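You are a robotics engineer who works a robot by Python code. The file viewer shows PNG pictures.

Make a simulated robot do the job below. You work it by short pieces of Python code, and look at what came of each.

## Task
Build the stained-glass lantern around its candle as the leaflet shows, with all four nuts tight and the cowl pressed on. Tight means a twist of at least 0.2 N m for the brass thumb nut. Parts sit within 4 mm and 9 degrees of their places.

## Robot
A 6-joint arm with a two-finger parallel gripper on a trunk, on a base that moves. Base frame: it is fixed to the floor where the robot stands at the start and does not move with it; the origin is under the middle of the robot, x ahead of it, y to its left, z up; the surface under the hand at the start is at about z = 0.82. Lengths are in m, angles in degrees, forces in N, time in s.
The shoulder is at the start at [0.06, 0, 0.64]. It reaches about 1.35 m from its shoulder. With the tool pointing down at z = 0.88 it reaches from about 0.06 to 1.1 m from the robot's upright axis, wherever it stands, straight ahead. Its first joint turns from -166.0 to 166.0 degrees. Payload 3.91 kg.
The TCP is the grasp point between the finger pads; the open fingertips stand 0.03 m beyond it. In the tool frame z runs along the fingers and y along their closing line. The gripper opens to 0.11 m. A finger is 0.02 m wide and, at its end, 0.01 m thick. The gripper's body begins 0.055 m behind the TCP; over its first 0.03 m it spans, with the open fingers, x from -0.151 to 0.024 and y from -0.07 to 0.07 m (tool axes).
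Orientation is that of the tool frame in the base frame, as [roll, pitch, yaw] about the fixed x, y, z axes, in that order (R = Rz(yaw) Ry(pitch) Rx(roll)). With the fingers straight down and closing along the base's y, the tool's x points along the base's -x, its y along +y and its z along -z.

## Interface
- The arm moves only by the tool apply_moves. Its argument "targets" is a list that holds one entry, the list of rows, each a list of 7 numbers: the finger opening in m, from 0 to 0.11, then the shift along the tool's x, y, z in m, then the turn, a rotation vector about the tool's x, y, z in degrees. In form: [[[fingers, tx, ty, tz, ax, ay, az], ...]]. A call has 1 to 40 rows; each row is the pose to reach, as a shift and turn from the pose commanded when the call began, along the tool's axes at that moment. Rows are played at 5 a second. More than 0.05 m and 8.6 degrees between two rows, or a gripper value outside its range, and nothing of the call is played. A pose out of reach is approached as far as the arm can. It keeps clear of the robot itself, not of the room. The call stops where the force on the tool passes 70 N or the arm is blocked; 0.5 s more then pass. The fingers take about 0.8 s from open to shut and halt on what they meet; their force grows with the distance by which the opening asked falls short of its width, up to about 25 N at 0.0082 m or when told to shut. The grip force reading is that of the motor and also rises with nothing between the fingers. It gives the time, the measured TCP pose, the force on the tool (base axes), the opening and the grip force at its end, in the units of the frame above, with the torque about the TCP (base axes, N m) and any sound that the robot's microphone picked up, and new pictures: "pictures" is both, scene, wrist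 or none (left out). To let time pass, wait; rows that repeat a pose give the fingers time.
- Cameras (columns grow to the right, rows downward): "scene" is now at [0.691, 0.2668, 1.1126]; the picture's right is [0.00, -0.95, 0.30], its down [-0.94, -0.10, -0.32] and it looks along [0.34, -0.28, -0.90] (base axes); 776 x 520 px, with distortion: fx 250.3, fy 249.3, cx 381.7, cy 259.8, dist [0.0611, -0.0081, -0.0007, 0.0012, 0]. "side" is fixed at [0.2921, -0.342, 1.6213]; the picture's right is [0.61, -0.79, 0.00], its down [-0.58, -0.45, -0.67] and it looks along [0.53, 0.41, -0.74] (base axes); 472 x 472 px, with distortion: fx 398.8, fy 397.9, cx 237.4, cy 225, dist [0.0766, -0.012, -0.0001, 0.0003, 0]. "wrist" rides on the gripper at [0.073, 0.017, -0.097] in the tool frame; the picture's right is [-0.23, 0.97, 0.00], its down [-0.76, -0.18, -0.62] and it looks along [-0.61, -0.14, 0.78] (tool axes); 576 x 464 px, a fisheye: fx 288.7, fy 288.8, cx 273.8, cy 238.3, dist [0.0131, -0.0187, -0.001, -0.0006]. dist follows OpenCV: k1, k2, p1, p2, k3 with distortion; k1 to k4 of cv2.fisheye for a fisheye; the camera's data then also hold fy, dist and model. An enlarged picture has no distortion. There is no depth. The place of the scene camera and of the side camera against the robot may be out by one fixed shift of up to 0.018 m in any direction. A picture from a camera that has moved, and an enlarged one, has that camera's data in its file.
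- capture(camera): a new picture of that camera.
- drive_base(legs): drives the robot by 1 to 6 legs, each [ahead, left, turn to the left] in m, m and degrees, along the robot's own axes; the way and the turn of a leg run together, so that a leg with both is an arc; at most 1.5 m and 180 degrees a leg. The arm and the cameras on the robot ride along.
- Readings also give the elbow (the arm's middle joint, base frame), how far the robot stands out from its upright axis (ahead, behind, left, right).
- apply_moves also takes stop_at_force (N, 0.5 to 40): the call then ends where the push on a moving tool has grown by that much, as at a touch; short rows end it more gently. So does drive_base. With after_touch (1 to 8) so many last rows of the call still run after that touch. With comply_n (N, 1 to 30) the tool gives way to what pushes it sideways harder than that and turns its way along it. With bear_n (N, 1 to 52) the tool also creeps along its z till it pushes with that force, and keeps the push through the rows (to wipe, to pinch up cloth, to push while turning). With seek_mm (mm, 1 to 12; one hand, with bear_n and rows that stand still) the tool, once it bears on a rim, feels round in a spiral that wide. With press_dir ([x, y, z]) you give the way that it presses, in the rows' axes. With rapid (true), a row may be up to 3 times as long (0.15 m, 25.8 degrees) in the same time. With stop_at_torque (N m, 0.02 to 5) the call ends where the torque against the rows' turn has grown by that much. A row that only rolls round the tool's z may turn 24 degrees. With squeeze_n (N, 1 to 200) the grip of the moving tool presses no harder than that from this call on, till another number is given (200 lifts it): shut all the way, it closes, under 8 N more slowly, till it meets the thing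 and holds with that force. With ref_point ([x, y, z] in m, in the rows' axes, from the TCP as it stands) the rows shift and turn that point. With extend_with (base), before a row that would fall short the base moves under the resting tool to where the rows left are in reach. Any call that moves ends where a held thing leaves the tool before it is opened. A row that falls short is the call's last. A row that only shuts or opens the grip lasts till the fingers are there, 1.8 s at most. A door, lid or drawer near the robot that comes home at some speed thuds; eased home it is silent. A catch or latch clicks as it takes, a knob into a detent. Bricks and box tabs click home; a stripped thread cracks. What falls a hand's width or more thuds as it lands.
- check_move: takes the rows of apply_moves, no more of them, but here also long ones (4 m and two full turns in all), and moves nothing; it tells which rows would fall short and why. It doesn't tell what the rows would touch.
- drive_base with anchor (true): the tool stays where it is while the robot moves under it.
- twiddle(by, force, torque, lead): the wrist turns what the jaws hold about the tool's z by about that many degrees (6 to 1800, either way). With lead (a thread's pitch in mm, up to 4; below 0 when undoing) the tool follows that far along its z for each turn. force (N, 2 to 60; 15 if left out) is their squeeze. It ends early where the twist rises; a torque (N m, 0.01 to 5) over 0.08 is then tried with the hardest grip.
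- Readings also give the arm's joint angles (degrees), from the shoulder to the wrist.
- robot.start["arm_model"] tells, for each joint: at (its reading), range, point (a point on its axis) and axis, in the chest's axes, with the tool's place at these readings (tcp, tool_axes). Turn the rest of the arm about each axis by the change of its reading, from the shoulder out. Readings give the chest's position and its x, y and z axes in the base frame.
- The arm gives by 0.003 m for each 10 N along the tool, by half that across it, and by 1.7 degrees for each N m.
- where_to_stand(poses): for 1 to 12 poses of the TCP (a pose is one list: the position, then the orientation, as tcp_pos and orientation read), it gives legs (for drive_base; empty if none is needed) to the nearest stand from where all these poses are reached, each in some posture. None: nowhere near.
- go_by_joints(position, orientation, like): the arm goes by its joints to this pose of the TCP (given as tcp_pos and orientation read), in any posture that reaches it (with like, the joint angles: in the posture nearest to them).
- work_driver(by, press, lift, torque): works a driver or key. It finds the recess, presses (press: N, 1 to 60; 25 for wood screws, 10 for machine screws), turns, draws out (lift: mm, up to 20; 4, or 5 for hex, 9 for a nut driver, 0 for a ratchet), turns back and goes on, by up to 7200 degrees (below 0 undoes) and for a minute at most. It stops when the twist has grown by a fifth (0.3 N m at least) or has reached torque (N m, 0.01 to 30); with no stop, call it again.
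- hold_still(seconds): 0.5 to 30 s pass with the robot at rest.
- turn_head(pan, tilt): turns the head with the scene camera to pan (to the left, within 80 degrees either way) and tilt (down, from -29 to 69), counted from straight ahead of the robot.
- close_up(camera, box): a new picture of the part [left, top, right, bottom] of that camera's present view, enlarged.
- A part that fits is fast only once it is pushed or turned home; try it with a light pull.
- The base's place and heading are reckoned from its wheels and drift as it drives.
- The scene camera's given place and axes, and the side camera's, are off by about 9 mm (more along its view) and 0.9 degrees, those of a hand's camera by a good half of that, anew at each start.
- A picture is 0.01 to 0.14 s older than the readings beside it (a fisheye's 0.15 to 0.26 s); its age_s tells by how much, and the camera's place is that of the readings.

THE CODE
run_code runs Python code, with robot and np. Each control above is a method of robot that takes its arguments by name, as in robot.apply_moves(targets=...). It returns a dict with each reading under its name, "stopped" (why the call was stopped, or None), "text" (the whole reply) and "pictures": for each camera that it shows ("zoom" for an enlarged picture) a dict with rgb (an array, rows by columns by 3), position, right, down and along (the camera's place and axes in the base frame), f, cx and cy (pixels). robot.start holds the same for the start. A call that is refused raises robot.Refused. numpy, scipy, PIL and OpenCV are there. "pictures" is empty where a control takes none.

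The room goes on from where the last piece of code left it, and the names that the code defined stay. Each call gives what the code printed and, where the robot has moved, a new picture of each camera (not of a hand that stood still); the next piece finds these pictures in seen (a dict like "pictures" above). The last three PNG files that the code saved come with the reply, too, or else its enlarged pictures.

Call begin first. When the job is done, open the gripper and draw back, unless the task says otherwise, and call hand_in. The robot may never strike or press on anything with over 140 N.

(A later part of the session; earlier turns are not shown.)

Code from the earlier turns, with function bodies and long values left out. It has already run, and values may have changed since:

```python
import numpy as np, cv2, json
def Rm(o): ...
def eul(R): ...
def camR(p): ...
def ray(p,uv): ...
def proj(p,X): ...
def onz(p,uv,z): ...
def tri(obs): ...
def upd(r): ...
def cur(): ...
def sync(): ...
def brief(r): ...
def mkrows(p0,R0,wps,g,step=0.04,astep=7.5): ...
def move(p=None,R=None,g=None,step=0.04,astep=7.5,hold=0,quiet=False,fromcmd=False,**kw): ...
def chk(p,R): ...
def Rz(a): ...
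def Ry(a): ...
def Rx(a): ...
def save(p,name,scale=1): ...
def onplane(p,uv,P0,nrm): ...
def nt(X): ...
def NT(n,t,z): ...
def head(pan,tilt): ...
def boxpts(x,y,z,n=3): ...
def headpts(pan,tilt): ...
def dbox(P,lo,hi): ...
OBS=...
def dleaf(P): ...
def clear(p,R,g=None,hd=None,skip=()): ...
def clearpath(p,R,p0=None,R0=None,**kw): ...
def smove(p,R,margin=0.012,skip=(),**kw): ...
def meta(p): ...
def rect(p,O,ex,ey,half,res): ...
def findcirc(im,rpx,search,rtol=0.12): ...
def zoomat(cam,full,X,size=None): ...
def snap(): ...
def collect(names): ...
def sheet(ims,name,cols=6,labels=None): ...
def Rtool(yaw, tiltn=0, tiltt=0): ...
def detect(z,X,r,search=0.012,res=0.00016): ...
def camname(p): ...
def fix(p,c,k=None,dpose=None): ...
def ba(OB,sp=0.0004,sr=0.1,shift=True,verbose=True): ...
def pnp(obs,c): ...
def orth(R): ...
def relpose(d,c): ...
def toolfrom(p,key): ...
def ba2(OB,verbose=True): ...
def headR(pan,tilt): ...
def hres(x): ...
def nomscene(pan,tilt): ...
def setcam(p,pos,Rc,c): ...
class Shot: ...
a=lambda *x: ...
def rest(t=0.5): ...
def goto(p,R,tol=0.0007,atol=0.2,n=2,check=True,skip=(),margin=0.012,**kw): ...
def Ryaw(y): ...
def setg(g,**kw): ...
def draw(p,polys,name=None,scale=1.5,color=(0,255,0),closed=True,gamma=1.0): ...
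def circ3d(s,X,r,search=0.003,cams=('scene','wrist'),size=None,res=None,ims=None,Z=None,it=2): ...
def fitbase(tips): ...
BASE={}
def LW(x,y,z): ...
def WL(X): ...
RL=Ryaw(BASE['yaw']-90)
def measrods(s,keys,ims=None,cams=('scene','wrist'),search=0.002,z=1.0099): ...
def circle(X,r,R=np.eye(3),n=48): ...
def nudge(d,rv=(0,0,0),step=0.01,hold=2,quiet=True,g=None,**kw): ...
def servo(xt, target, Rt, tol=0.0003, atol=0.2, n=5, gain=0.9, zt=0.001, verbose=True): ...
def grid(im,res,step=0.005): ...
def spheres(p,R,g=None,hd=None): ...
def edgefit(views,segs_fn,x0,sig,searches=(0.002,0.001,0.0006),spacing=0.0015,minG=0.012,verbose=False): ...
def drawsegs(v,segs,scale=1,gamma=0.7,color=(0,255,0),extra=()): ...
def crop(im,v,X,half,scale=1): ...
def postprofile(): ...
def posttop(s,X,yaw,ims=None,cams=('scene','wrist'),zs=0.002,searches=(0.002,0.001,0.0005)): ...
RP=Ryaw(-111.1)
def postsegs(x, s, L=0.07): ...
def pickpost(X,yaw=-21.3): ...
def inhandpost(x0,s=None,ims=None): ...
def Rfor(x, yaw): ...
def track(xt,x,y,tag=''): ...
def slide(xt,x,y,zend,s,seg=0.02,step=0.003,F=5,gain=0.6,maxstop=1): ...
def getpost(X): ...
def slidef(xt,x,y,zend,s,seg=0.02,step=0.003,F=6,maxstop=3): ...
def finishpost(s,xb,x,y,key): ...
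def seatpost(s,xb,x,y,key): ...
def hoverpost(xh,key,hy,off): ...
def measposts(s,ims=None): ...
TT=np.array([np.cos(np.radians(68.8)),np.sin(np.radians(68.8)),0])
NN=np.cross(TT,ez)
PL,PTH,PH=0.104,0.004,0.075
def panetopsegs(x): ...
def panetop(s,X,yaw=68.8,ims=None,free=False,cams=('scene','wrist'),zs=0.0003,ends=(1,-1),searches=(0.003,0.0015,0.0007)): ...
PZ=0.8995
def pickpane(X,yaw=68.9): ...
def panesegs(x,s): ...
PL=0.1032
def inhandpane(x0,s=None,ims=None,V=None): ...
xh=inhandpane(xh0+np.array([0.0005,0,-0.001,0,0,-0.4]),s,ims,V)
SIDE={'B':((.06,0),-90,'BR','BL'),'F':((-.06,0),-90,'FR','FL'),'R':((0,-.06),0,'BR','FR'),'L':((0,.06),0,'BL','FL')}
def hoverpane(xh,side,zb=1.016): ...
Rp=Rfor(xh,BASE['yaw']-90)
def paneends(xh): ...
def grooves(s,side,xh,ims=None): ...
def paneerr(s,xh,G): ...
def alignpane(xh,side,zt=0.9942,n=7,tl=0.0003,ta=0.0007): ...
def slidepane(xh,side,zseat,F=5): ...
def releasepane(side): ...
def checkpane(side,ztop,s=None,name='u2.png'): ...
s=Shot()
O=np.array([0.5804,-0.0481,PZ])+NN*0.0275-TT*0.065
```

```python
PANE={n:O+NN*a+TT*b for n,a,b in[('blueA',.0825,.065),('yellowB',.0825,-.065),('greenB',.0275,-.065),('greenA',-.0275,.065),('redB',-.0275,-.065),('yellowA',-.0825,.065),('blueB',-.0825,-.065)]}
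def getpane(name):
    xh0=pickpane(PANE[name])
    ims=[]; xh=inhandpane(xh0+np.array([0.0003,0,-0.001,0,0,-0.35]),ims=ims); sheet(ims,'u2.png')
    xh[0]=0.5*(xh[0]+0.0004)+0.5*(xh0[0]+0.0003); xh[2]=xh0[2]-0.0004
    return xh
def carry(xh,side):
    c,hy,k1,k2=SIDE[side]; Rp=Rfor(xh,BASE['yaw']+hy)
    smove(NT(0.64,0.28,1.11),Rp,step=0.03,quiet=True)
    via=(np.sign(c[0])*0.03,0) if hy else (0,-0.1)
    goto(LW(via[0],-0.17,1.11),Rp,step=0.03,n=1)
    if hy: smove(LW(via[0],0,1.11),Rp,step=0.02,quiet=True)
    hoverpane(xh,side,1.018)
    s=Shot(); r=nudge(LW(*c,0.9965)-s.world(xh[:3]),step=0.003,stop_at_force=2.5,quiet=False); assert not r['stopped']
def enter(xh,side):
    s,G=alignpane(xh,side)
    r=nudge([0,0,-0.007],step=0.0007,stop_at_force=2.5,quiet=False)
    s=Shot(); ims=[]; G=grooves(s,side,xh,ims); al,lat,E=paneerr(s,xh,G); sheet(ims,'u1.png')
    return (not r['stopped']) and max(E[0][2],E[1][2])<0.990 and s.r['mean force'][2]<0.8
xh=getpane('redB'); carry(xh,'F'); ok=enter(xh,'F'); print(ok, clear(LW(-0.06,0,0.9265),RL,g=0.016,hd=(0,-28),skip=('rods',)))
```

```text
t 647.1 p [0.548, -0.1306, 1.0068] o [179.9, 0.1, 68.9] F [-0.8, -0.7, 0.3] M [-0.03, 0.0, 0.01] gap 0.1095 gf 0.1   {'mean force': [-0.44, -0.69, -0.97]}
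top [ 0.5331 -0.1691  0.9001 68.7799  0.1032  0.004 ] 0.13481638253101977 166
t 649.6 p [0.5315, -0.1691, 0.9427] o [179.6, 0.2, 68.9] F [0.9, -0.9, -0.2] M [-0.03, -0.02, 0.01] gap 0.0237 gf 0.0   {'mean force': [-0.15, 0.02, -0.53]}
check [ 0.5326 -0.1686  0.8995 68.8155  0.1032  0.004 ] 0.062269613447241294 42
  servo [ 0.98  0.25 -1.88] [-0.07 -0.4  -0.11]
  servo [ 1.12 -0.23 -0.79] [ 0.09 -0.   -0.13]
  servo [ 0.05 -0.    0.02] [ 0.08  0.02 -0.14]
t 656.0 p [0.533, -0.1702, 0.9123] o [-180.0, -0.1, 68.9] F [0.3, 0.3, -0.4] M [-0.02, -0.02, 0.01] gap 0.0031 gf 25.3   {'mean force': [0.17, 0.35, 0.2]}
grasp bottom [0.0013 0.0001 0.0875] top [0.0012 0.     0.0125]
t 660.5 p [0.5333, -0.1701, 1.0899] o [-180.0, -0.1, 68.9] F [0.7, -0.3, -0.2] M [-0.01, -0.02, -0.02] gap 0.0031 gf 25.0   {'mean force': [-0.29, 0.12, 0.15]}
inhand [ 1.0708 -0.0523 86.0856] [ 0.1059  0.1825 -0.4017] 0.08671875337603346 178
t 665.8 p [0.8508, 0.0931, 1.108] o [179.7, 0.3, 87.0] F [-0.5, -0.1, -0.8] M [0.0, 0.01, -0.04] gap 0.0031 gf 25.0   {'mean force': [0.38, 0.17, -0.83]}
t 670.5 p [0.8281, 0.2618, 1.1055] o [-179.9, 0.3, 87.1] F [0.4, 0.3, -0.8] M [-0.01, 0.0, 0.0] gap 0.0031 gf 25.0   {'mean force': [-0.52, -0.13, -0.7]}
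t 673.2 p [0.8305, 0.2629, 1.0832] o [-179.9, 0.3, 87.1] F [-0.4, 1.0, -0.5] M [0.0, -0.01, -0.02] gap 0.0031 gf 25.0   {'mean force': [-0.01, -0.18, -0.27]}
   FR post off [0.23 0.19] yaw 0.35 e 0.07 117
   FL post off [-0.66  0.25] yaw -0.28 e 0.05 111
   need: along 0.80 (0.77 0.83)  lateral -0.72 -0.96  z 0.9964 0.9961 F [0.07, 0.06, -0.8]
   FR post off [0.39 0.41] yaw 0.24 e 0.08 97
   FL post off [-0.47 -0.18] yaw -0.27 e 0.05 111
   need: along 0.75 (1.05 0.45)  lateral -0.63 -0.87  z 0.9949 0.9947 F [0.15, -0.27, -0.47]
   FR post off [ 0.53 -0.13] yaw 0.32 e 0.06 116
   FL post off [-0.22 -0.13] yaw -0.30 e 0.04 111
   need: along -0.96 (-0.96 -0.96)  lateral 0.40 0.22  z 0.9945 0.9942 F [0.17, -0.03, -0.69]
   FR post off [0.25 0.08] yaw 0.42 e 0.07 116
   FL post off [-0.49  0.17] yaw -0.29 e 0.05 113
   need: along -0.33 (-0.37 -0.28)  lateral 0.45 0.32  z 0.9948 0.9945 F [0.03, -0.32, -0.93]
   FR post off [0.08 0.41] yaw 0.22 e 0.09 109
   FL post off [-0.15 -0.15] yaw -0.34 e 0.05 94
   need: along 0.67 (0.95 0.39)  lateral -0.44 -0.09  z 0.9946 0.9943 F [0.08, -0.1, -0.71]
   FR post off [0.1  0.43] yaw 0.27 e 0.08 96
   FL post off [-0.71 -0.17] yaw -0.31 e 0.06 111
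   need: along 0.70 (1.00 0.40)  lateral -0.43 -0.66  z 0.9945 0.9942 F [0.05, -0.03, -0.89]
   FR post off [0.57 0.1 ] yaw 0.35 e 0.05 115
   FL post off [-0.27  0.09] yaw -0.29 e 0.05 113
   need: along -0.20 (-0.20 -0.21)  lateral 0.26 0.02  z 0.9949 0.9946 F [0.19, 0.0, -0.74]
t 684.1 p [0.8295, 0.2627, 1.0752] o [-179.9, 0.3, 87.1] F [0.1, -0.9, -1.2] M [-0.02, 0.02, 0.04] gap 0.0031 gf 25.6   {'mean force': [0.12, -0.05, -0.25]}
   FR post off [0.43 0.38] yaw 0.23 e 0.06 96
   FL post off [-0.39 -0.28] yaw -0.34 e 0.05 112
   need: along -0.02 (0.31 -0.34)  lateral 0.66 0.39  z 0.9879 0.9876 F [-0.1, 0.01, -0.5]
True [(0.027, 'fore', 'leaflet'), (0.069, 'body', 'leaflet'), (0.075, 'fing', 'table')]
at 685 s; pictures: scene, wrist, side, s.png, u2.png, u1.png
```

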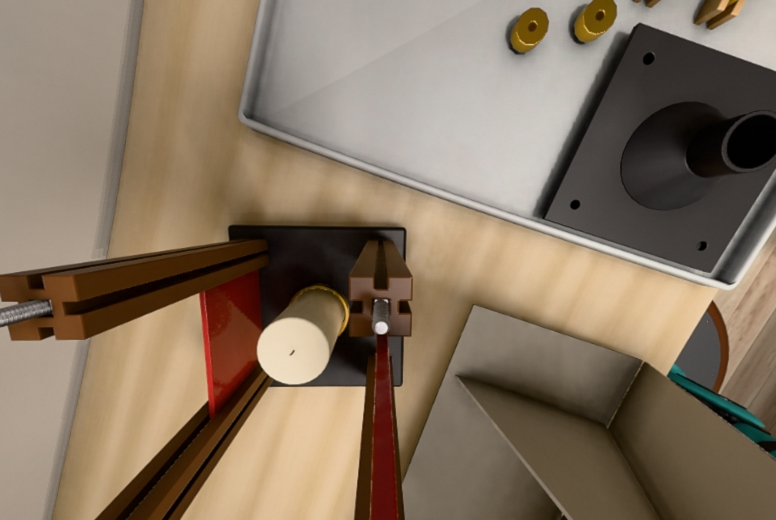

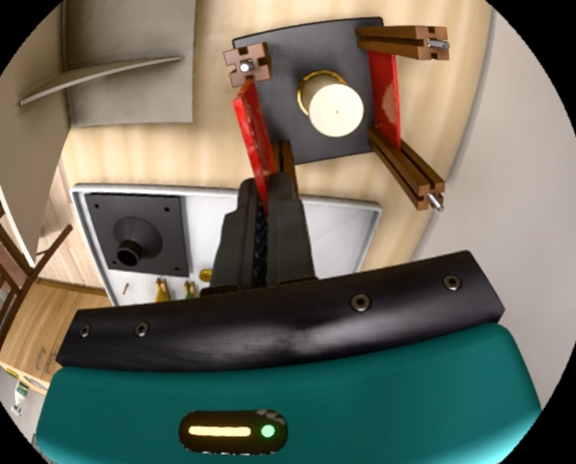

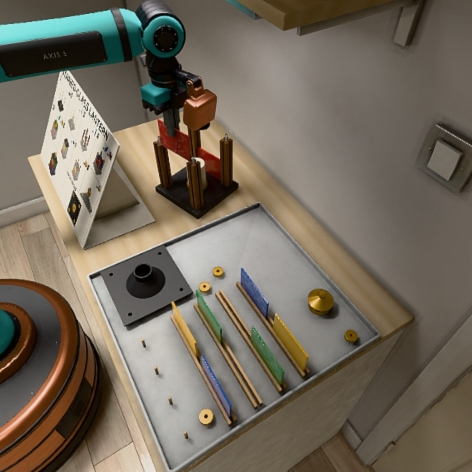

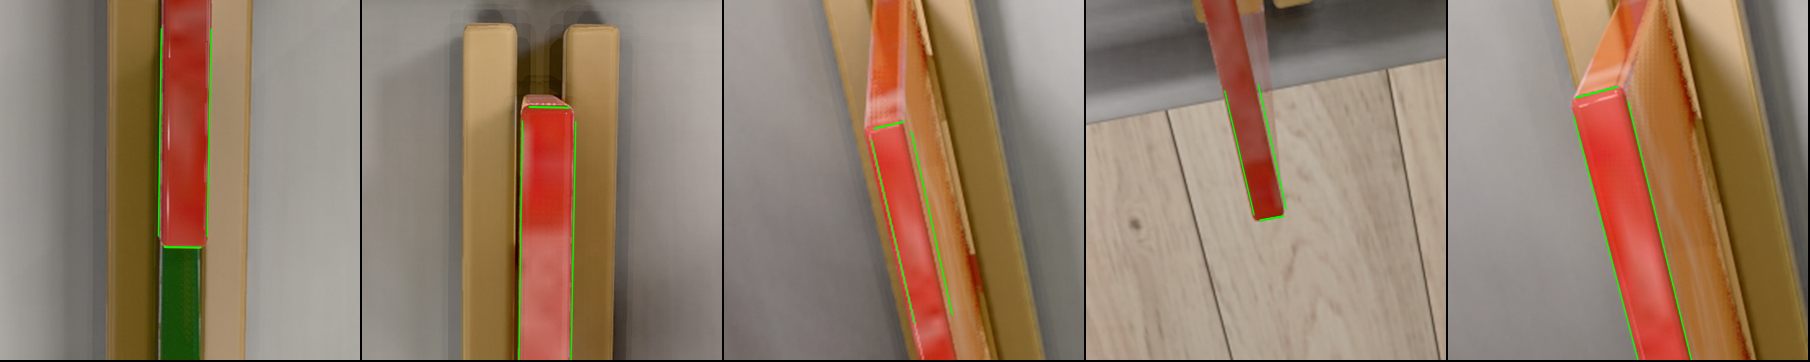

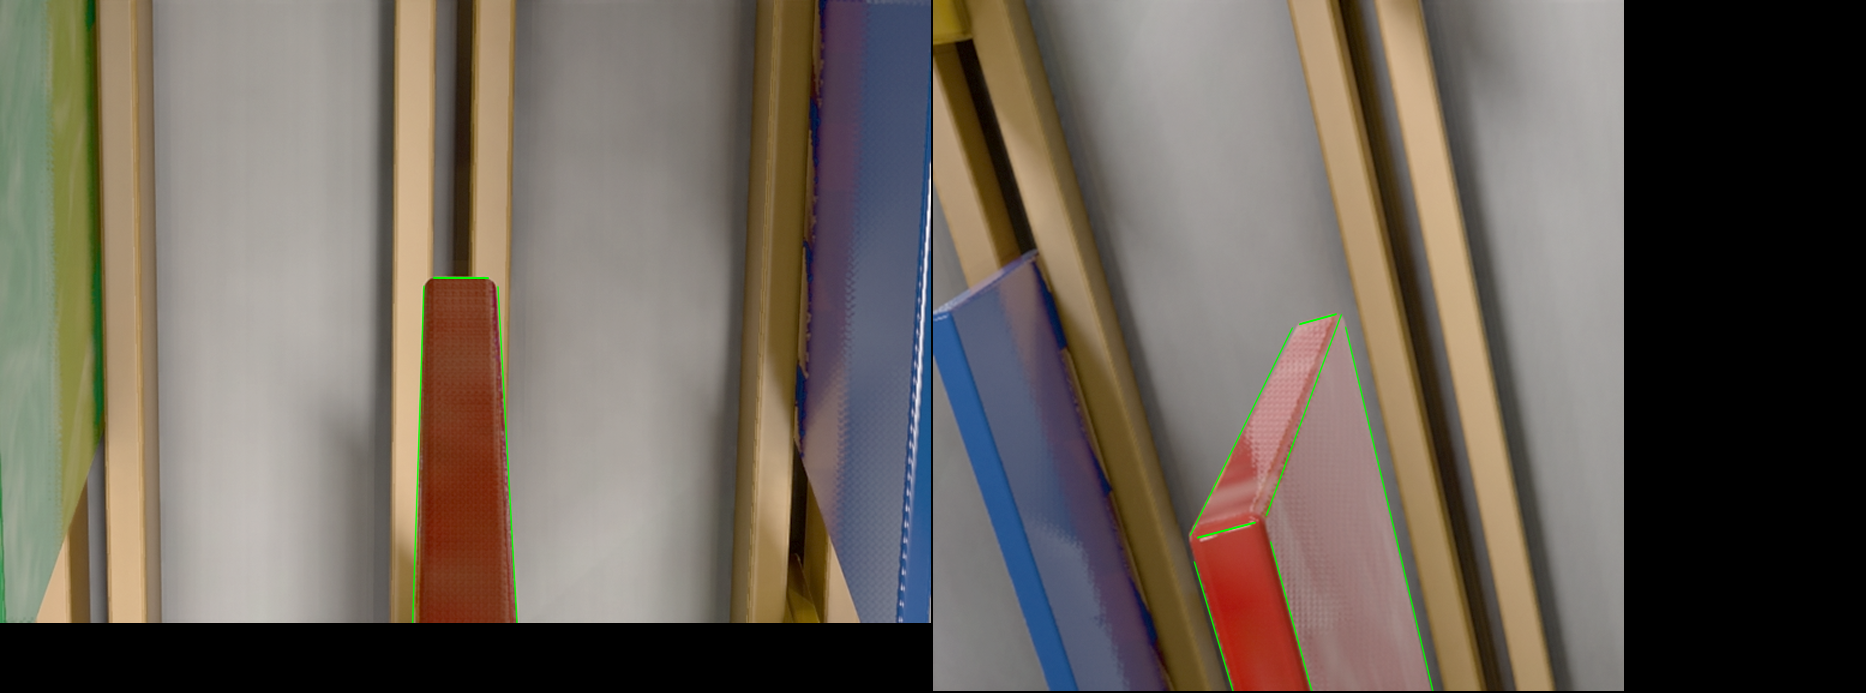

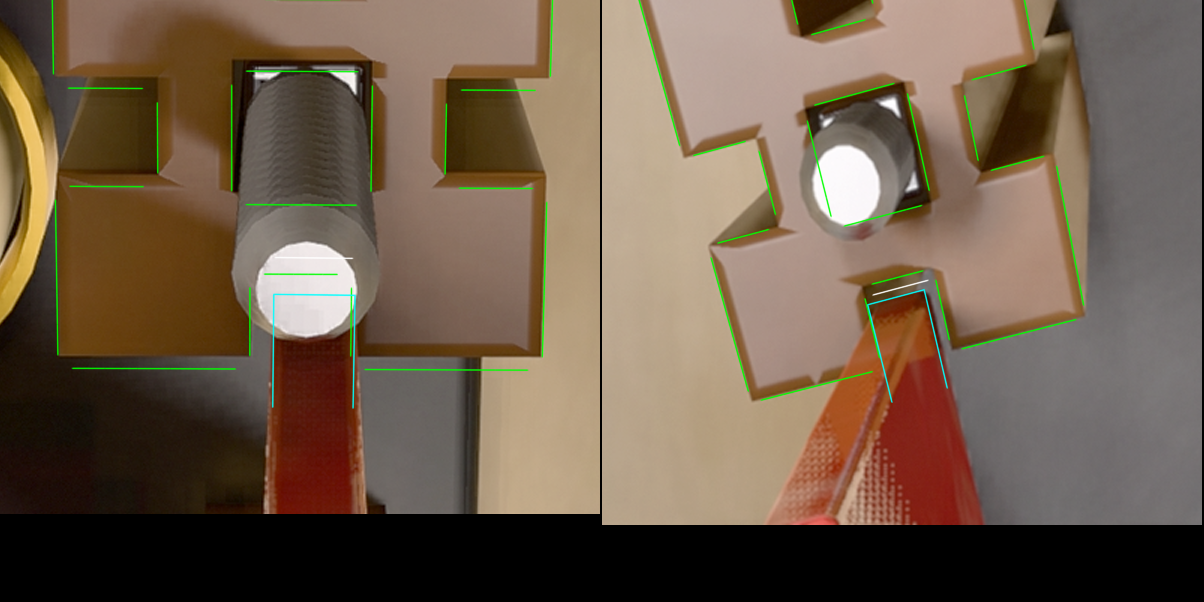

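```python
head(0,-28)
s,b=slidepane(xh,'F',0.840); assert b[2]<0.8425
releasepane('F')
def backtotray():
    p,R=cur()
    smove(LW(0,-0.17,1.085),R,quiet=True)
    smove(NT(0.62,0.25,1.07),RP,quiet=True,g=0.11)
backtotray()
xh=getpane('blueA'); carry(xh,'L'); ok=enter(xh,'L'); print(ok, clear(LW(0,0.06,0.9265),Ryaw(BASE['yaw']),g=0.016,hd=(0,-28),skip=('rods',)))
```

```text
part at (-0.51, 0.07) z 0.9878 o [-179.77    0.33   86.97] F [-0.09, 0.21, -0.46] M [-0.02, -0.03, 0.01]
 part at (-0.76, 0.32) z 0.9676 o [-179.77    0.32   86.98] F [0.39, 0.12, -0.87] M [-0.02, -0.01, 0.01]
 part at (0.68, 0.05) z 0.9477 o [-179.78    0.34   87.01] F [-0.46, -0.14, -1.12] M [-0.01, -0.03, 0.02]
 part at (0.20, -0.09) z 0.9282 o [-179.79    0.32   86.97] F [-0.2, 0.08, -0.67] M [0.01, -0.05, -0.01]
 part at (0.71, -0.30) z 0.9072 o [-179.78    0.36   86.98] F [-0.11, 0.1, -0.47] M [0.01, 0.02, -0.01]
 part at (-0.03, 0.15) z 0.8876 o [-179.8     0.34   86.97] F [-0.14, -0.05, -0.81] M [-0.02, 0.0, 0.02]
 part at (-0.12, 0.24) z 0.8675 o [-179.78    0.33   86.98] F [-0.19, -0.04, -0.73] M [-0.03, -0.02, -0.02]
 part at (-0.27, -0.07) z 0.8467 o [-179.79    0.34   86.98] F [0.05, -0.11, -0.71] M [-0.02, 0.04, -0.02]
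 part at (-0.64, -0.28) z 0.8434 o [-179.8     0.34   86.98] F [-0.16, 0.02, -1.17] M [0.05, -0.02, 0.02]
touch part at (-0.74, -0.08) z 0.8411 o [-179.83    0.2    86.97] F [0.32, -0.04, 0.99] M [0.07, -0.03, -0.02]
t 709.9 p [0.8314, 0.2635, 0.9274] o [-179.8, 0.7, 86.4] F [-0.6, -0.8, 0.4] M [-0.05, 0.0, 0.03] gap 0.0161 gf 0.1   {'mean force': [0.17, 0.11, 0.31]}
t 716.4 p [0.8284, 0.264, 1.0744] o [-179.8, 0.7, 86.4] F [-0.3, -0.5, -0.1] M [0.04, -0.05, 0.01] gap 0.0161 gf 0.1   {'mean force': [-0.46, -0.15, 0.11]}
t 722.6 p [0.6969, -0.0518, 1.0089] o [-179.9, 0.1, 69.0] F [0.5, 0.2, -0.3] M [0.0, 0.03, -0.03] gap 0.1098 gf 0.1   {'mean force': [0.27, -1.07, -0.03]}
top [ 0.6831 -0.0878  0.8999 69.2011  0.1032  0.004 ] 0.10439366949994354 167
t 725.0 p [0.6842, -0.0882, 0.9418] o [179.8, 0.3, 69.0] F [0.5, 0.6, -0.4] M [0.0, 0.02, 0.0] gap 0.0238 gf 0.0   {'mean force': [0.09, 0.08, 0.34]}
check [ 0.6824 -0.0875  0.8995 68.8781  0.1032  0.004 ] 0.07289341126071115 42
  servo [-2.53 -1.1  -2.43] [-0.08  0.16 -0.28]
  servo [-0.15 -0.93 -1.22] [-0.08  0.16 -0.25]
  servo [-0.45 -0.17  0.14] [ 0.12 -0.05  0.14]
t 732.0 p [0.6837, -0.0871, 0.9112] o [180.0, 0.1, 69.0] F [0.7, 0.7, 0.9] M [0.03, 0.04, 0.0] gap 0.0033 gf 24.9   {'mean force': [-0.01, -0.18, -0.16]}
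grasp bottom [-0.0002 -0.0001  0.0871] top [-0.0003 -0.0002  0.0121]
t 736.5 p [0.6832, -0.0884, 1.091] o [180.0, 0.0, 69.0] F [0.2, 1.1, -0.5] M [-0.03, 0.02, 0.04] gap 0.0033 gf 25.2   {'mean force': [-0.37, 0.13, 0.01]}
inhand [-0.0947 -0.0138 86.1799] [-0.006   0.0972 -0.3475] 0.09232679876357944 171
t 743.4 p [0.8815, 0.0908, 1.1097] o [-180.0, 0.2, 176.8] F [0.5, -0.6, -1.7] M [-0.03, -0.01, 0.01] gap 0.0033 gf 25.1   {'mean force': [0.42, -0.15, -0.78]}
t 747.9 p [0.8932, 0.32, 1.1042] o [-180.0, 0.1, 176.8] F [0.1, -0.5, -1.3] M [0.01, 0.04, -0.03] gap 0.0033 gf 24.8   {'mean force': [0.21, -0.42, -0.55]}
t 750.8 p [0.8925, 0.3205, 1.0832] o [-180.0, 0.1, 176.8] F [-0.8, 0.0, -0.3] M [-0.01, 0.02, -0.02] gap 0.0033 gf 25.1   {'mean force': [-0.06, 0.2, -0.77]}
   BL post off [0.4 0.6] yaw -0.17 e 0.06 115
   FL post off [-0.07 -0.55] yaw -0.05 e 0.05 115
   need: along -0.17 (-0.40 0.06)  lateral 1.57 0.55  z 0.9974 0.9972 F [-0.38, -0.14, -0.73]
   BL post off [0.19 0.61] yaw -0.32 e 0.05 107
   FL post off [-0.26 -0.52] yaw -0.00 e 0.04 114
   need: along -0.09 (-0.31 0.14)  lateral 0.84 -0.15  z 0.9950 0.9947 F [0.04, 0.49, -0.77]
   BL post off [0.41 0.21] yaw -0.20 e 0.03 115
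   FL post off [ 0.05 -0.84] yaw 0.01 e 0.05 114
   need: along -1.06 (-1.24 -0.87)  lateral 0.64 0.59  z 0.9947 0.9944 F [0.18, 0.14, -1.0]
   BL post off [-0.04  0.13] yaw -0.26 e 0.06 114
   FL post off [-0.46 -0.94] yaw -0.05 e 0.05 114
   need: along -0.03 (-0.24 0.18)  lateral 0.01 -0.04  z 0.9950 0.9948 F [0.55, 0.14, -0.75]
t 758.0 p [0.8919, 0.32, 1.0754] o [-179.9, 0.2, 177.3] F [-0.3, 0.2, -0.5] M [-0.02, 0.04, -0.02] gap 0.0033 gf 24.4   {'mean force': [-0.24, 0.12, -0.71]}
   BL post off [-0.07 -0.1 ] yaw -0.27 e 0.04 117
   FL post off [-0.32 -1.19] yaw 0.01 e 0.02 113
   need: along 0.25 (0.12 0.38)  lateral -0.25 -0.30  z 0.9881 0.9879 F [-0.07, -0.19, -0.45]
True [(0.035, 'fore', 'leaflet'), (0.065, 'head', 'wall'), (0.066, 'wcam', 'leaflet')]
at 759 s; pictures: scene, wrist, side, s.png, u2.png, u1.png
```

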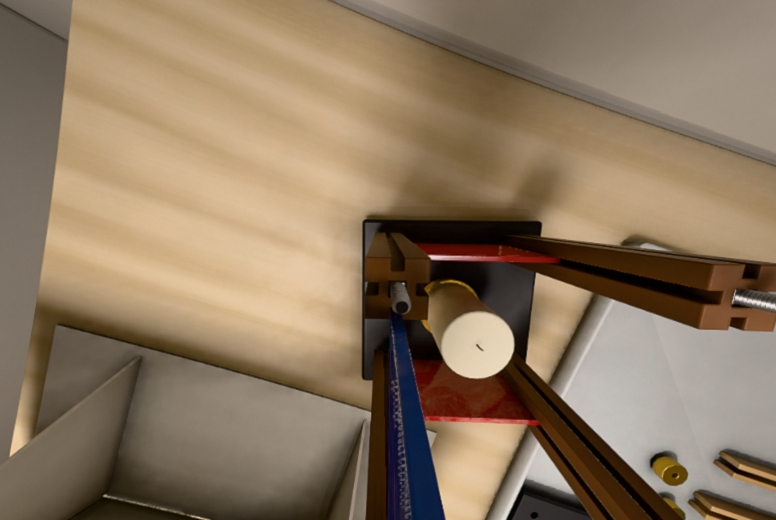

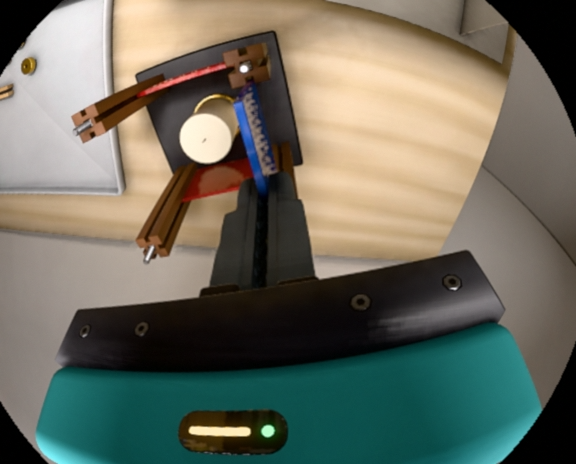

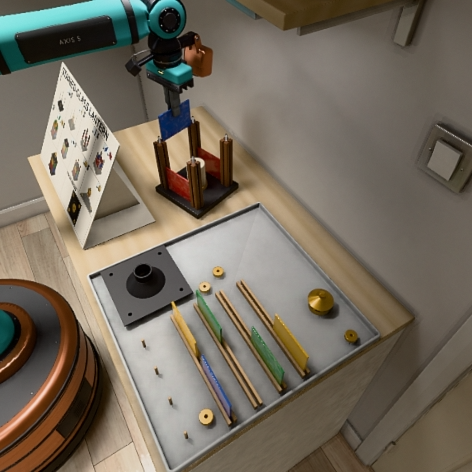

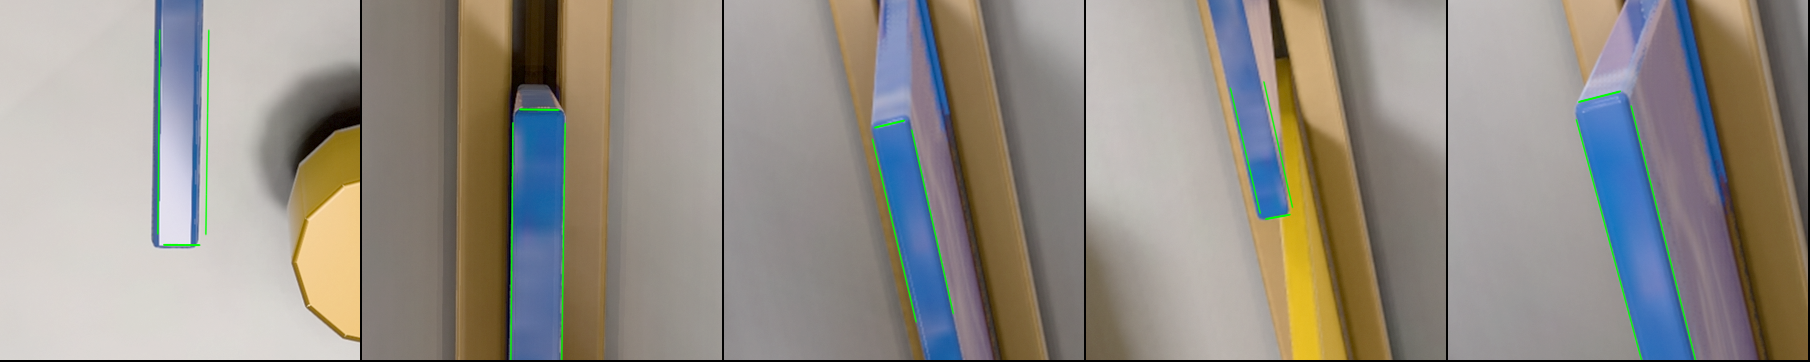

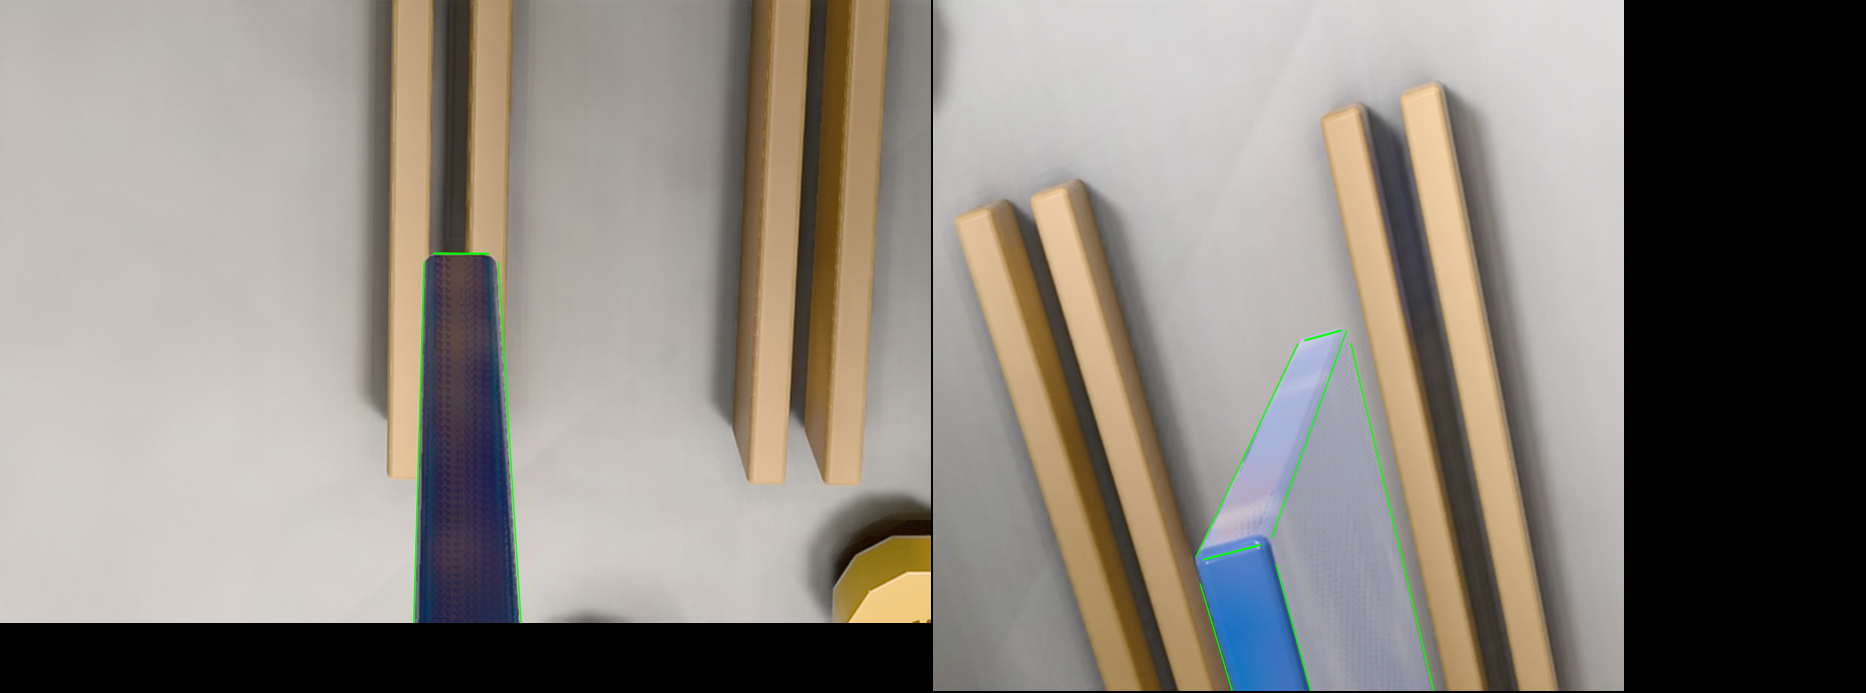

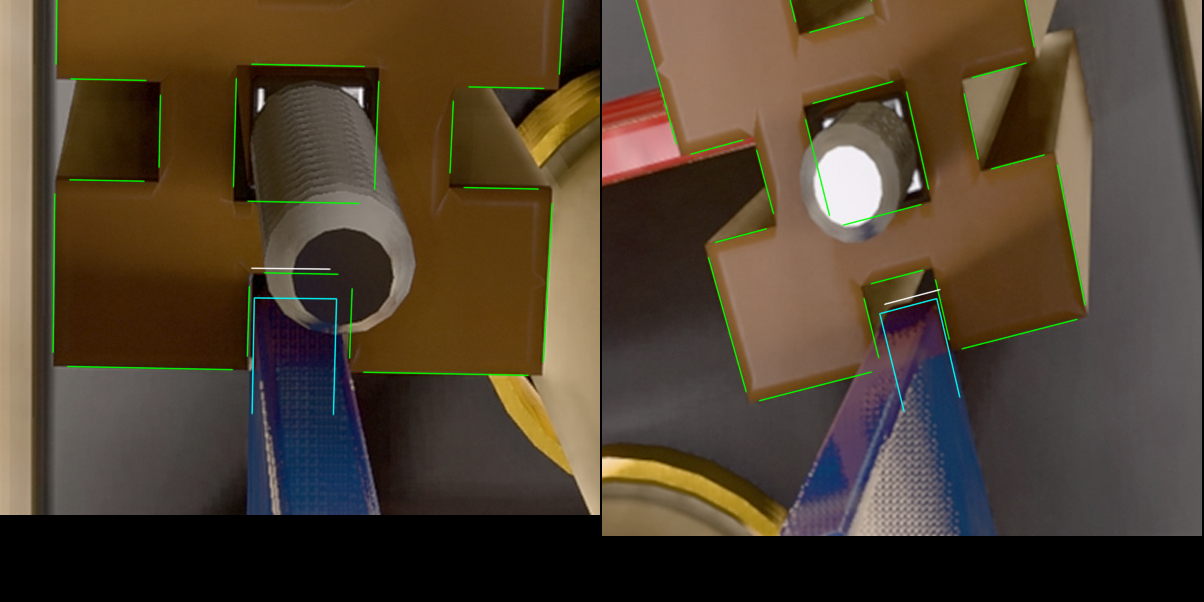

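```python
head(0,-28)
s,b=slidepane(xh,'L',0.840); assert b[2]<0.8425
releasepane('L')
backtotray()
xh=getpane('blueB'); carry(xh,'R'); ok=enter(xh,'R'); print(ok, clear(LW(0,-0.06,0.9265),Ryaw(BASE['yaw']),g=0.016,hd=(0,-28),skip=('rods',)))
save(np.zeros((4,4,3),np.uint8),'s.png')
```

```text
part at (0.07, -0.34) z 0.9880 o [-179.92    0.19  177.3 ] F [0.01, -0.07, -0.75] M [0.0, 0.02, 0.0]
 part at (-0.45, -0.44) z 0.9682 o [-179.91    0.2   177.3 ] F [-0.07, 0.15, -0.31] M [0.01, 0.0, 0.0]
 part at (-0.28, 0.18) z 0.9479 o [-179.9     0.21  177.31] F [0.07, 0.32, -1.05] M [0.01, 0.02, -0.01]
 part at (0.18, -0.66) z 0.9281 o [-179.91    0.2   177.3 ] F [0.03, -0.01, -0.75] M [0.01, -0.02, 0.02]
 part at (0.16, 0.65) z 0.9083 o [-179.91    0.26  177.2 ] F [0.63, -0.94, -0.16] M [-0.05, -0.01, -0.04]
 part at (-0.08, -0.48) z 0.8881 o [-179.91    0.19  177.31] F [-0.01, -0.21, -0.6] M [-0.02, 0.01, 0.0]
 part at (-0.02, -0.02) z 0.8667 o [-179.92    0.21  177.28] F [0.01, 0.35, -0.74] M [0.01, 0.0, -0.02]
 part at (-0.01, 0.73) z 0.8475 o [-179.92    0.22  177.24] F [-0.12, -0.41, -0.63] M [0.0, -0.02, -0.04]
 part at (-0.74, 0.14) z 0.8427 o [-179.91    0.18  177.31] F [0.14, -0.17, -0.42] M [0.02, -0.01, -0.02]
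touch part at (-0.49, -0.71) z 0.8415 o [-179.97    0.08  177.28] F [0.8, 0.19, 0.83] M [0.03, 0.05, 0.03]
t 782.6 p [0.8931, 0.3206, 0.9287] o [-180.0, 0.1, 177.2] F [0.0, 0.3, -1.2] M [0.01, -0.02, 0.01] gap 0.0163 gf 0.0   {'mean force': [0.14, 0.11, 0.04]}
t 789.0 p [0.8926, 0.3207, 1.0744] o [-180.0, 0.1, 177.2] F [-0.1, -0.6, -0.5] M [-0.02, 0.0, -0.01] gap 0.0163 gf 0.0   {'mean force': [-0.3, 0.57, 0.42]}
Traceback (most recent call last):
  File "code76", line 3, in getpane
    xh0=pickpane(PANE[name])
  File "code67", line 5, in pickpane
    goto(X+0.04*Rz(yaw)[:,0]+[0,0,0.11],R,g=0.11,n=0)
    ~~~~^^^^^^^^^^^^^^^^^^^^^^^^^^^^^^^^^^^^^^^^^^^^^
  File "code33", line 6, in goto
    r=smove(p,R,skip=skip,margin=margin,quiet=True,hold=2,**kw) if check else move(p,R,quiet=True,hold=2,**kw)
      ~~~~~^^^^^^^^^^^^^^^^^^^^^^^^^^^^^^^^^^^^^^^^^^^^^^^^^^^^
  File "code16", line 59, in smove
    if c[0]<margin: raise RuntimeError('clearance %s'%(c,))
                    ^^^^^^^^^^^^^^^^^^^^^^^^^^^^^^^^^^^^^^^
RuntimeError: clearance (0.0, 'fing', 'tposts', np.float64(0.93))
at 797 s; pictures: scene, wrist, side
```

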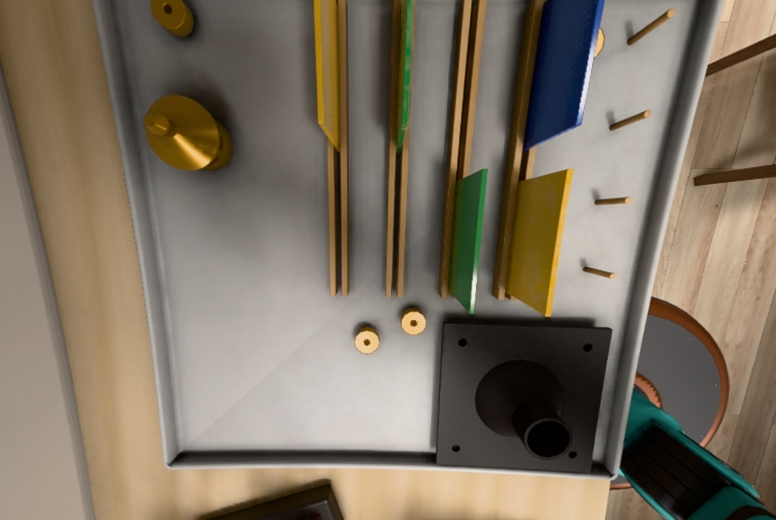

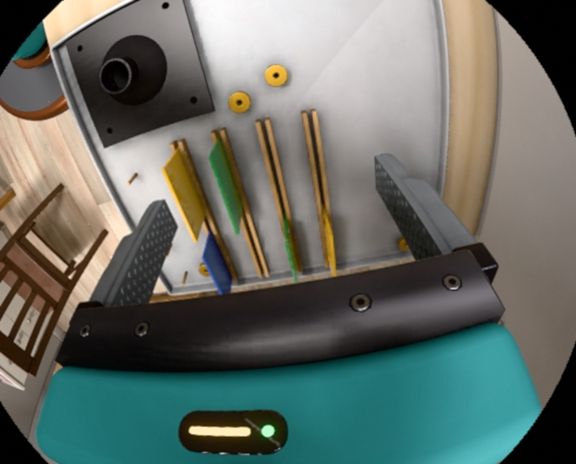

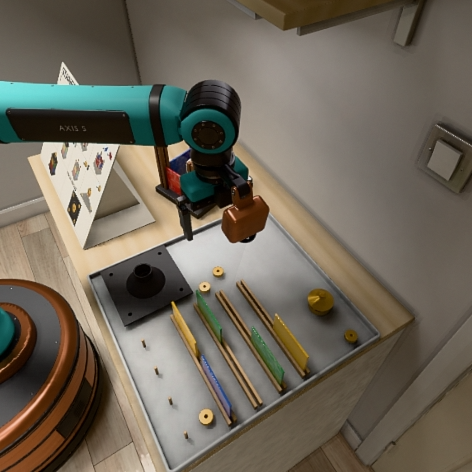

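```python
OBS['tposts']=([0.41,-0.01,0.8],[0.435,0.21,0.87])
xh=getpane('blueB'); carry(xh,'R'); ok=enter(xh,'R'); print(ok, clear(LW(0,-0.06,0.9265),Ryaw(BASE['yaw']),g=0.016,hd=(0,-28),skip=('rods',)))
save(np.zeros((4,4,3),np.uint8),'s.png')
```

```text
t 798.4 p [0.4955, -0.112, 1.0117] o [-179.9, 0.2, 69.0] F [0.1, -0.6, 0.0] M [0.06, 0.01, -0.03] gap 0.1099 gf 0.0   {'mean force': [-0.73, -0.61, -0.4]}
top [ 0.4816 -0.1495  0.9003 68.8181  0.1032  0.004 ] 0.1329732860582857 170
t 800.9 p [0.4815, -0.1491, 0.9427] o [-179.9, -0.1, 69.1] F [-0.2, -0.1, 0.9] M [-0.03, -0.01, 0.01] gap 0.0239 gf 0.0   {'mean force': [0.23, -0.14, -0.73]}
check [ 0.4813 -0.1493  0.8995 68.9656  0.1032  0.004 ] 0.058187335023562284 42
  servo [ 0.48  1.19 -1.84] [0.02 0.27 0.31]
  servo [ 0.43 -0.3  -0.54] [ 0.08 -0.2  -0.09]
t 806.0 p [0.4807, -0.1493, 0.9126] o [-179.9, 0.1, 69.0] F [-0.4, -0.7, 0.1] M [-0.01, 0.02, 0.02] gap 0.0033 gf 25.2   {'mean force': [0.42, -0.12, 0.0]}
grasp bottom [0.0001 0.0009 0.0878] top [-0.0001  0.0006  0.0128]
t 810.6 p [0.4812, -0.1495, 1.0925] o [-179.9, 0.0, 68.9] F [0.3, 0.6, -0.5] M [-0.03, -0.04, -0.01] gap 0.0033 gf 25.1   {'mean force': [-0.23, -0.02, -0.09]}
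inhand [ 0.3495 -0.0301 86.3702] [ 0.0502  0.1178 -0.4139] 0.06296276358752351 163
t 817.5 p [0.8831, 0.0919, 1.1101] o [179.5, 0.1, 176.6] F [-0.4, 0.2, -0.6] M [0.01, 0.01, -0.03] gap 0.0033 gf 24.6   {'mean force': [-0.48, -0.15, -0.37]}
t 820.5 p [0.8859, 0.1984, 1.1065] o [-180.0, 0.5, 177.1] F [0.9, -0.1, -1.3] M [0.0, -0.01, -0.02] gap 0.0033 gf 25.8   {'mean force': [-0.16, 0.23, -0.52]}
t 823.1 p [0.8873, 0.2004, 1.0822] o [-180.0, 0.5, 177.1] F [0.0, -0.8, -0.5] M [-0.03, -0.01, 0.01] gap 0.0033 gf 24.9   {'mean force': [0.01, -0.08, -0.72]}
   BR post off [-0.33  0.3 ] yaw 0.13 e 0.07 116
   FR post off [-0.15 -0.76] yaw 0.55 e 0.05 113
   need: along 1.16 (1.24 1.07)  lateral 0.37 0.16  z 0.9953 0.9946 F [0.24, 0.07, -0.33]
   BR post off [-0.3   0.29] yaw 0.15 e 0.07 114
   FR post off [-0.14 -0.78] yaw 0.53 e 0.06 113
   need: along 1.04 (1.11 0.96)  lateral 0.23 0.02  z 0.9957 0.9950 F [0.36, -0.4, -0.57]
   BR post off [0.03 0.33] yaw 0.07 e 0.05 114
   FR post off [ 0.28 -0.69] yaw 0.49 e 0.04 113
   need: along -0.84 (-0.71 -0.96)  lateral -0.08 -0.30  z 0.9959 0.9952 F [0.39, 0.05, -0.82]
   BR post off [-0.36  0.24] yaw 0.08 e 0.08 116
   FR post off [-0.29 -0.82] yaw 0.54 e 0.08 113
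   need: along 0.01 (0.04 -0.03)  lateral -0.26 -0.49  z 0.9939 0.9932 F [0.39, 0.37, -1.06]
   BR post off [-0.35  0.38] yaw 0.12 e 0.07 116
   FR post off [-0.25 -0.69] yaw 0.60 e 0.07 114
   need: along -0.27 (-0.22 -0.32)  lateral 0.21 0.02  z 0.9951 0.9944 F [-0.32, 0.46, -0.74]
t 831.5 p [0.8865, 0.2007, 1.0759] o [-180.0, 0.5, 177.1] F [0.1, -0.4, -0.9] M [-0.02, 0.01, -0.01] gap 0.0033 gf 25.4   {'mean force': [-0.01, -0.1, -0.68]}
   BR post off [-0.33  0.39] yaw 0.11 e 0.03 119
   FR post off [-0.07 -0.72] yaw 0.55 e 0.05 114
   need: along -0.20 (-0.06 -0.33)  lateral 0.21 -0.04  z 0.9882 0.9875 F [0.02, -0.17, -0.75]
True [(0.026, 'head', 'wall'), (0.041, 'fore', 'leaflet'), (0.075, 'fing', 'table')]
at 832 s; pictures: scene, wrist, side, u2.png, u1.png
```

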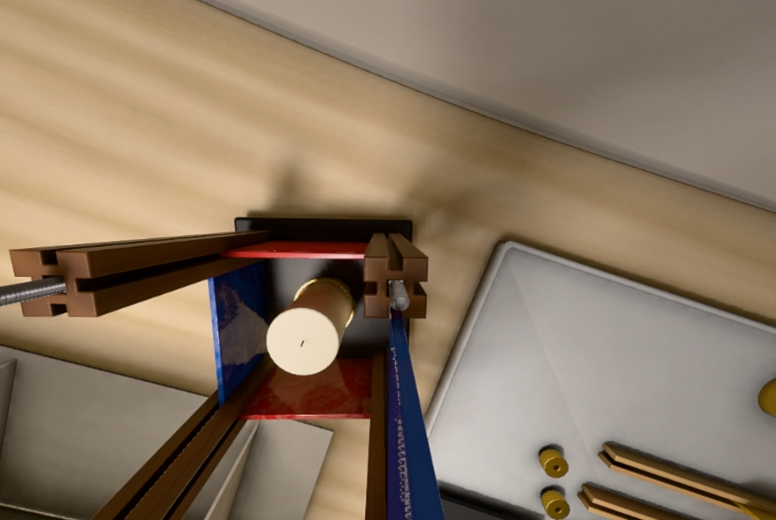

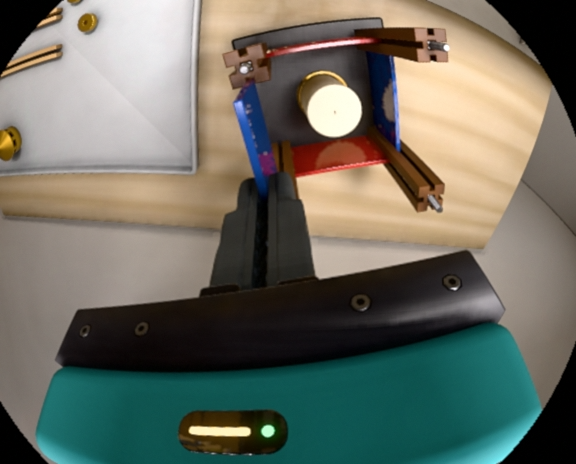

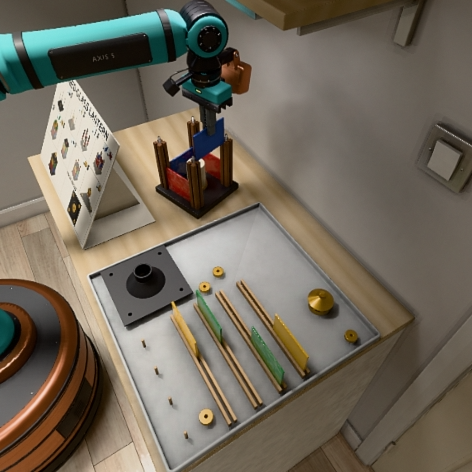

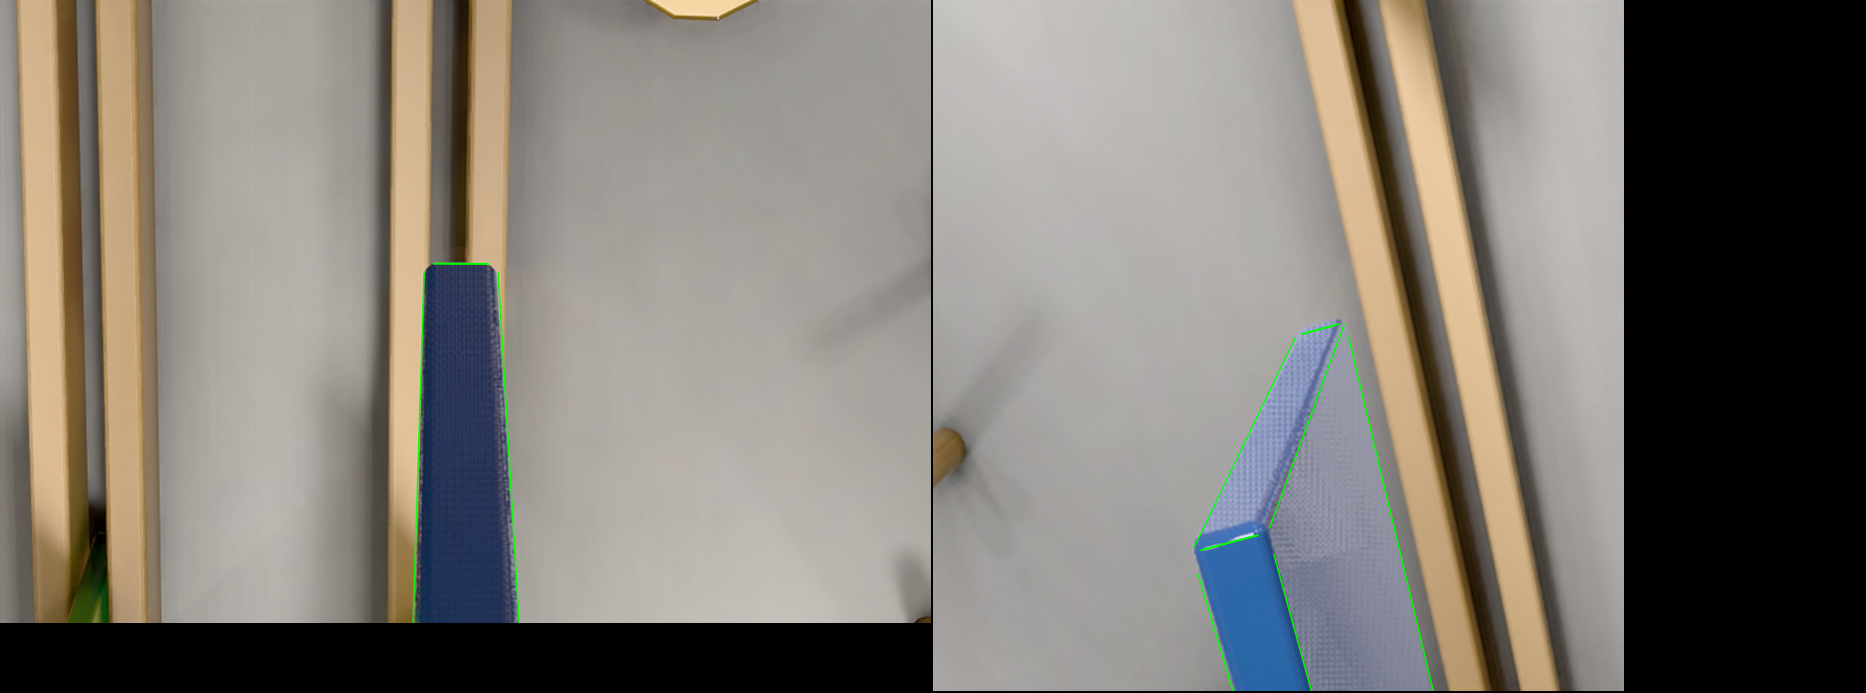

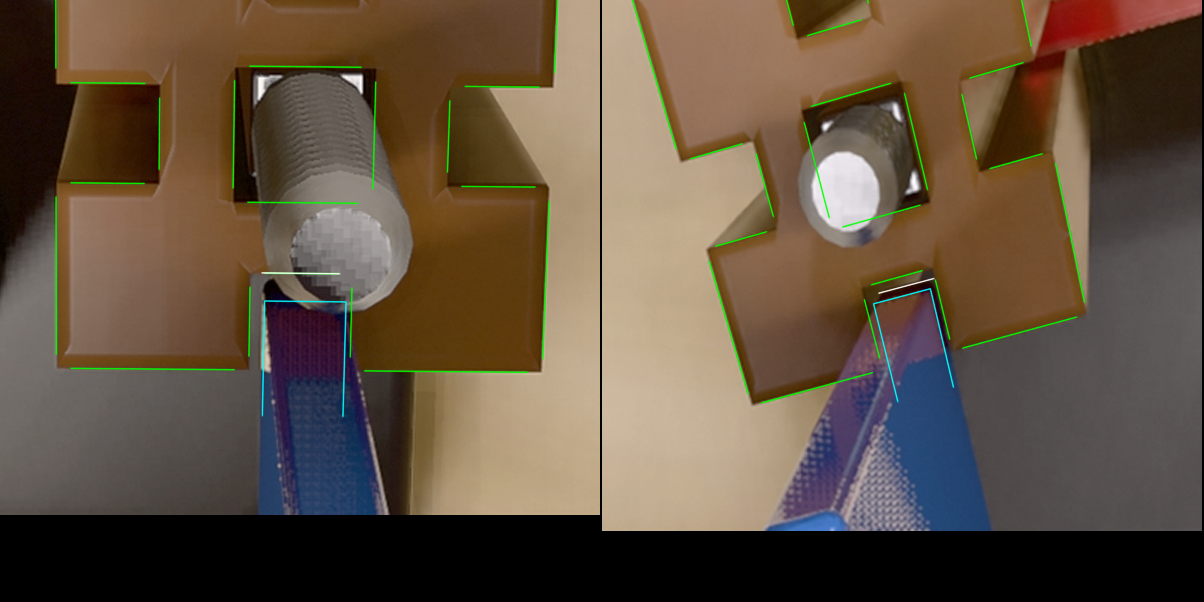

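```python
head(25,-26); print(clear(LW(0,-0.06,0.9265),Ryaw(BASE['yaw']),g=0.016,skip=('rods',)))
s,b=slidepane(xh,'R',0.840); assert b[2]<0.8425
releasepane('R')
r=goto(LW(-0.025,0.0,1.10),Ryaw(BASE['yaw']),g=0.11,n=0)
s=Shot()
pl=[]
for sd_,(c,hy,_,_) in SIDE.items():
    Q=Rz(BASE['yaw']+hy); pl.append(LW(*c,0.915)+np.array([[a*PL/2,b*PTH/2,0] for a,b in[(1,1),(1,-1),(-1,-1),(-1,1)]])@Q.T)
sheet([draw(s.zoom('scene',LW(0,0,0.915),240),pl,scale=1.1,gamma=0.7),draw(s.zoom('wrist',LW(0,0,0.915),170),pl,scale=1.1,gamma=0.7)],'u1.png')
```

```text
[(0.037, 'head', 'wall'), (0.041, 'fore', 'leaflet'), (0.075, 'fing', 'table')]
 part at (-0.40, -0.13) z 0.9878 o [-179.89    0.49  177.07] F [0.02, -0.31, -0.67] M [-0.03, -0.01, -0.03]
 part at (-0.84, 0.43) z 0.9678 o [-179.87    0.48  177.08] F [0.05, -0.29, -0.35] M [0.0, 0.0, 0.03]
 part at (-0.67, -0.28) z 0.9476 o [-179.85    0.49  177.06] F [0.09, -0.18, -0.39] M [-0.02, -0.04, 0.02]
 part at (0.08, -0.09) z 0.9268 o [-179.91    0.46  177.07] F [-0.27, 0.29, -0.79] M [0.02, 0.01, 0.02]
 part at (-0.80, -0.30) z 0.9072 o [-179.91    0.48  177.1 ] F [-0.02, 0.12, -0.55] M [0.04, 0.0, 0.02]
 part at (1.00, 0.75) z 0.8876 o [-179.85    0.45  177.06] F [-0.31, -0.04, -0.6] M [-0.03, 0.01, -0.02]
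 part at (-0.60, -0.11) z 0.8684 o [-179.87    0.49  177.09] F [0.46, 0.16, -0.73] M [-0.04, 0.01, -0.02]
 part at (-0.30, -1.16) z 0.8469 o [-179.9     0.48  177.07] F [-0.36, 0.41, -0.79] M [0.01, -0.01, 0.0]
 part at (0.71, -0.52) z 0.8435 o [-179.88    0.48  177.1 ] F [-0.07, -0.33, -0.61] M [0.01, 0.0, -0.01]
touch part at (-1.05, 0.40) z 0.8412 o [-179.83    0.43  177.01] F [0.04, -0.49, -0.35] M [-0.04, 0.04, -0.03]
t 856.6 p [0.8855, 0.2013, 0.928] o [-179.9, 0.3, 177.0] F [0.4, 0.2, 0.1] M [0.0, -0.01, -0.03] gap 0.0164 gf 0.1   {'mean force': [0.2, -0.21, -0.05]}
t 863.1 p [0.8853, 0.2001, 1.0766] o [-179.9, 0.3, 177.0] F [-0.3, -0.9, -0.8] M [0.0, 0.05, 0.0] gap 0.0164 gf 0.0   {'mean force': [-0.04, -0.19, 0.58]}
t 865.7 p [0.8637, 0.2646, 1.0991] o [179.7, -0.2, 177.1] F [-0.2, 0.9, -1.0] M [0.03, -0.01, -0.03] gap 0.1101 gf 0.1   {'mean force': [-0.3, 0.58, 0.21]}
at 866 s; pictures: scene, wrist, side, u1.png
```

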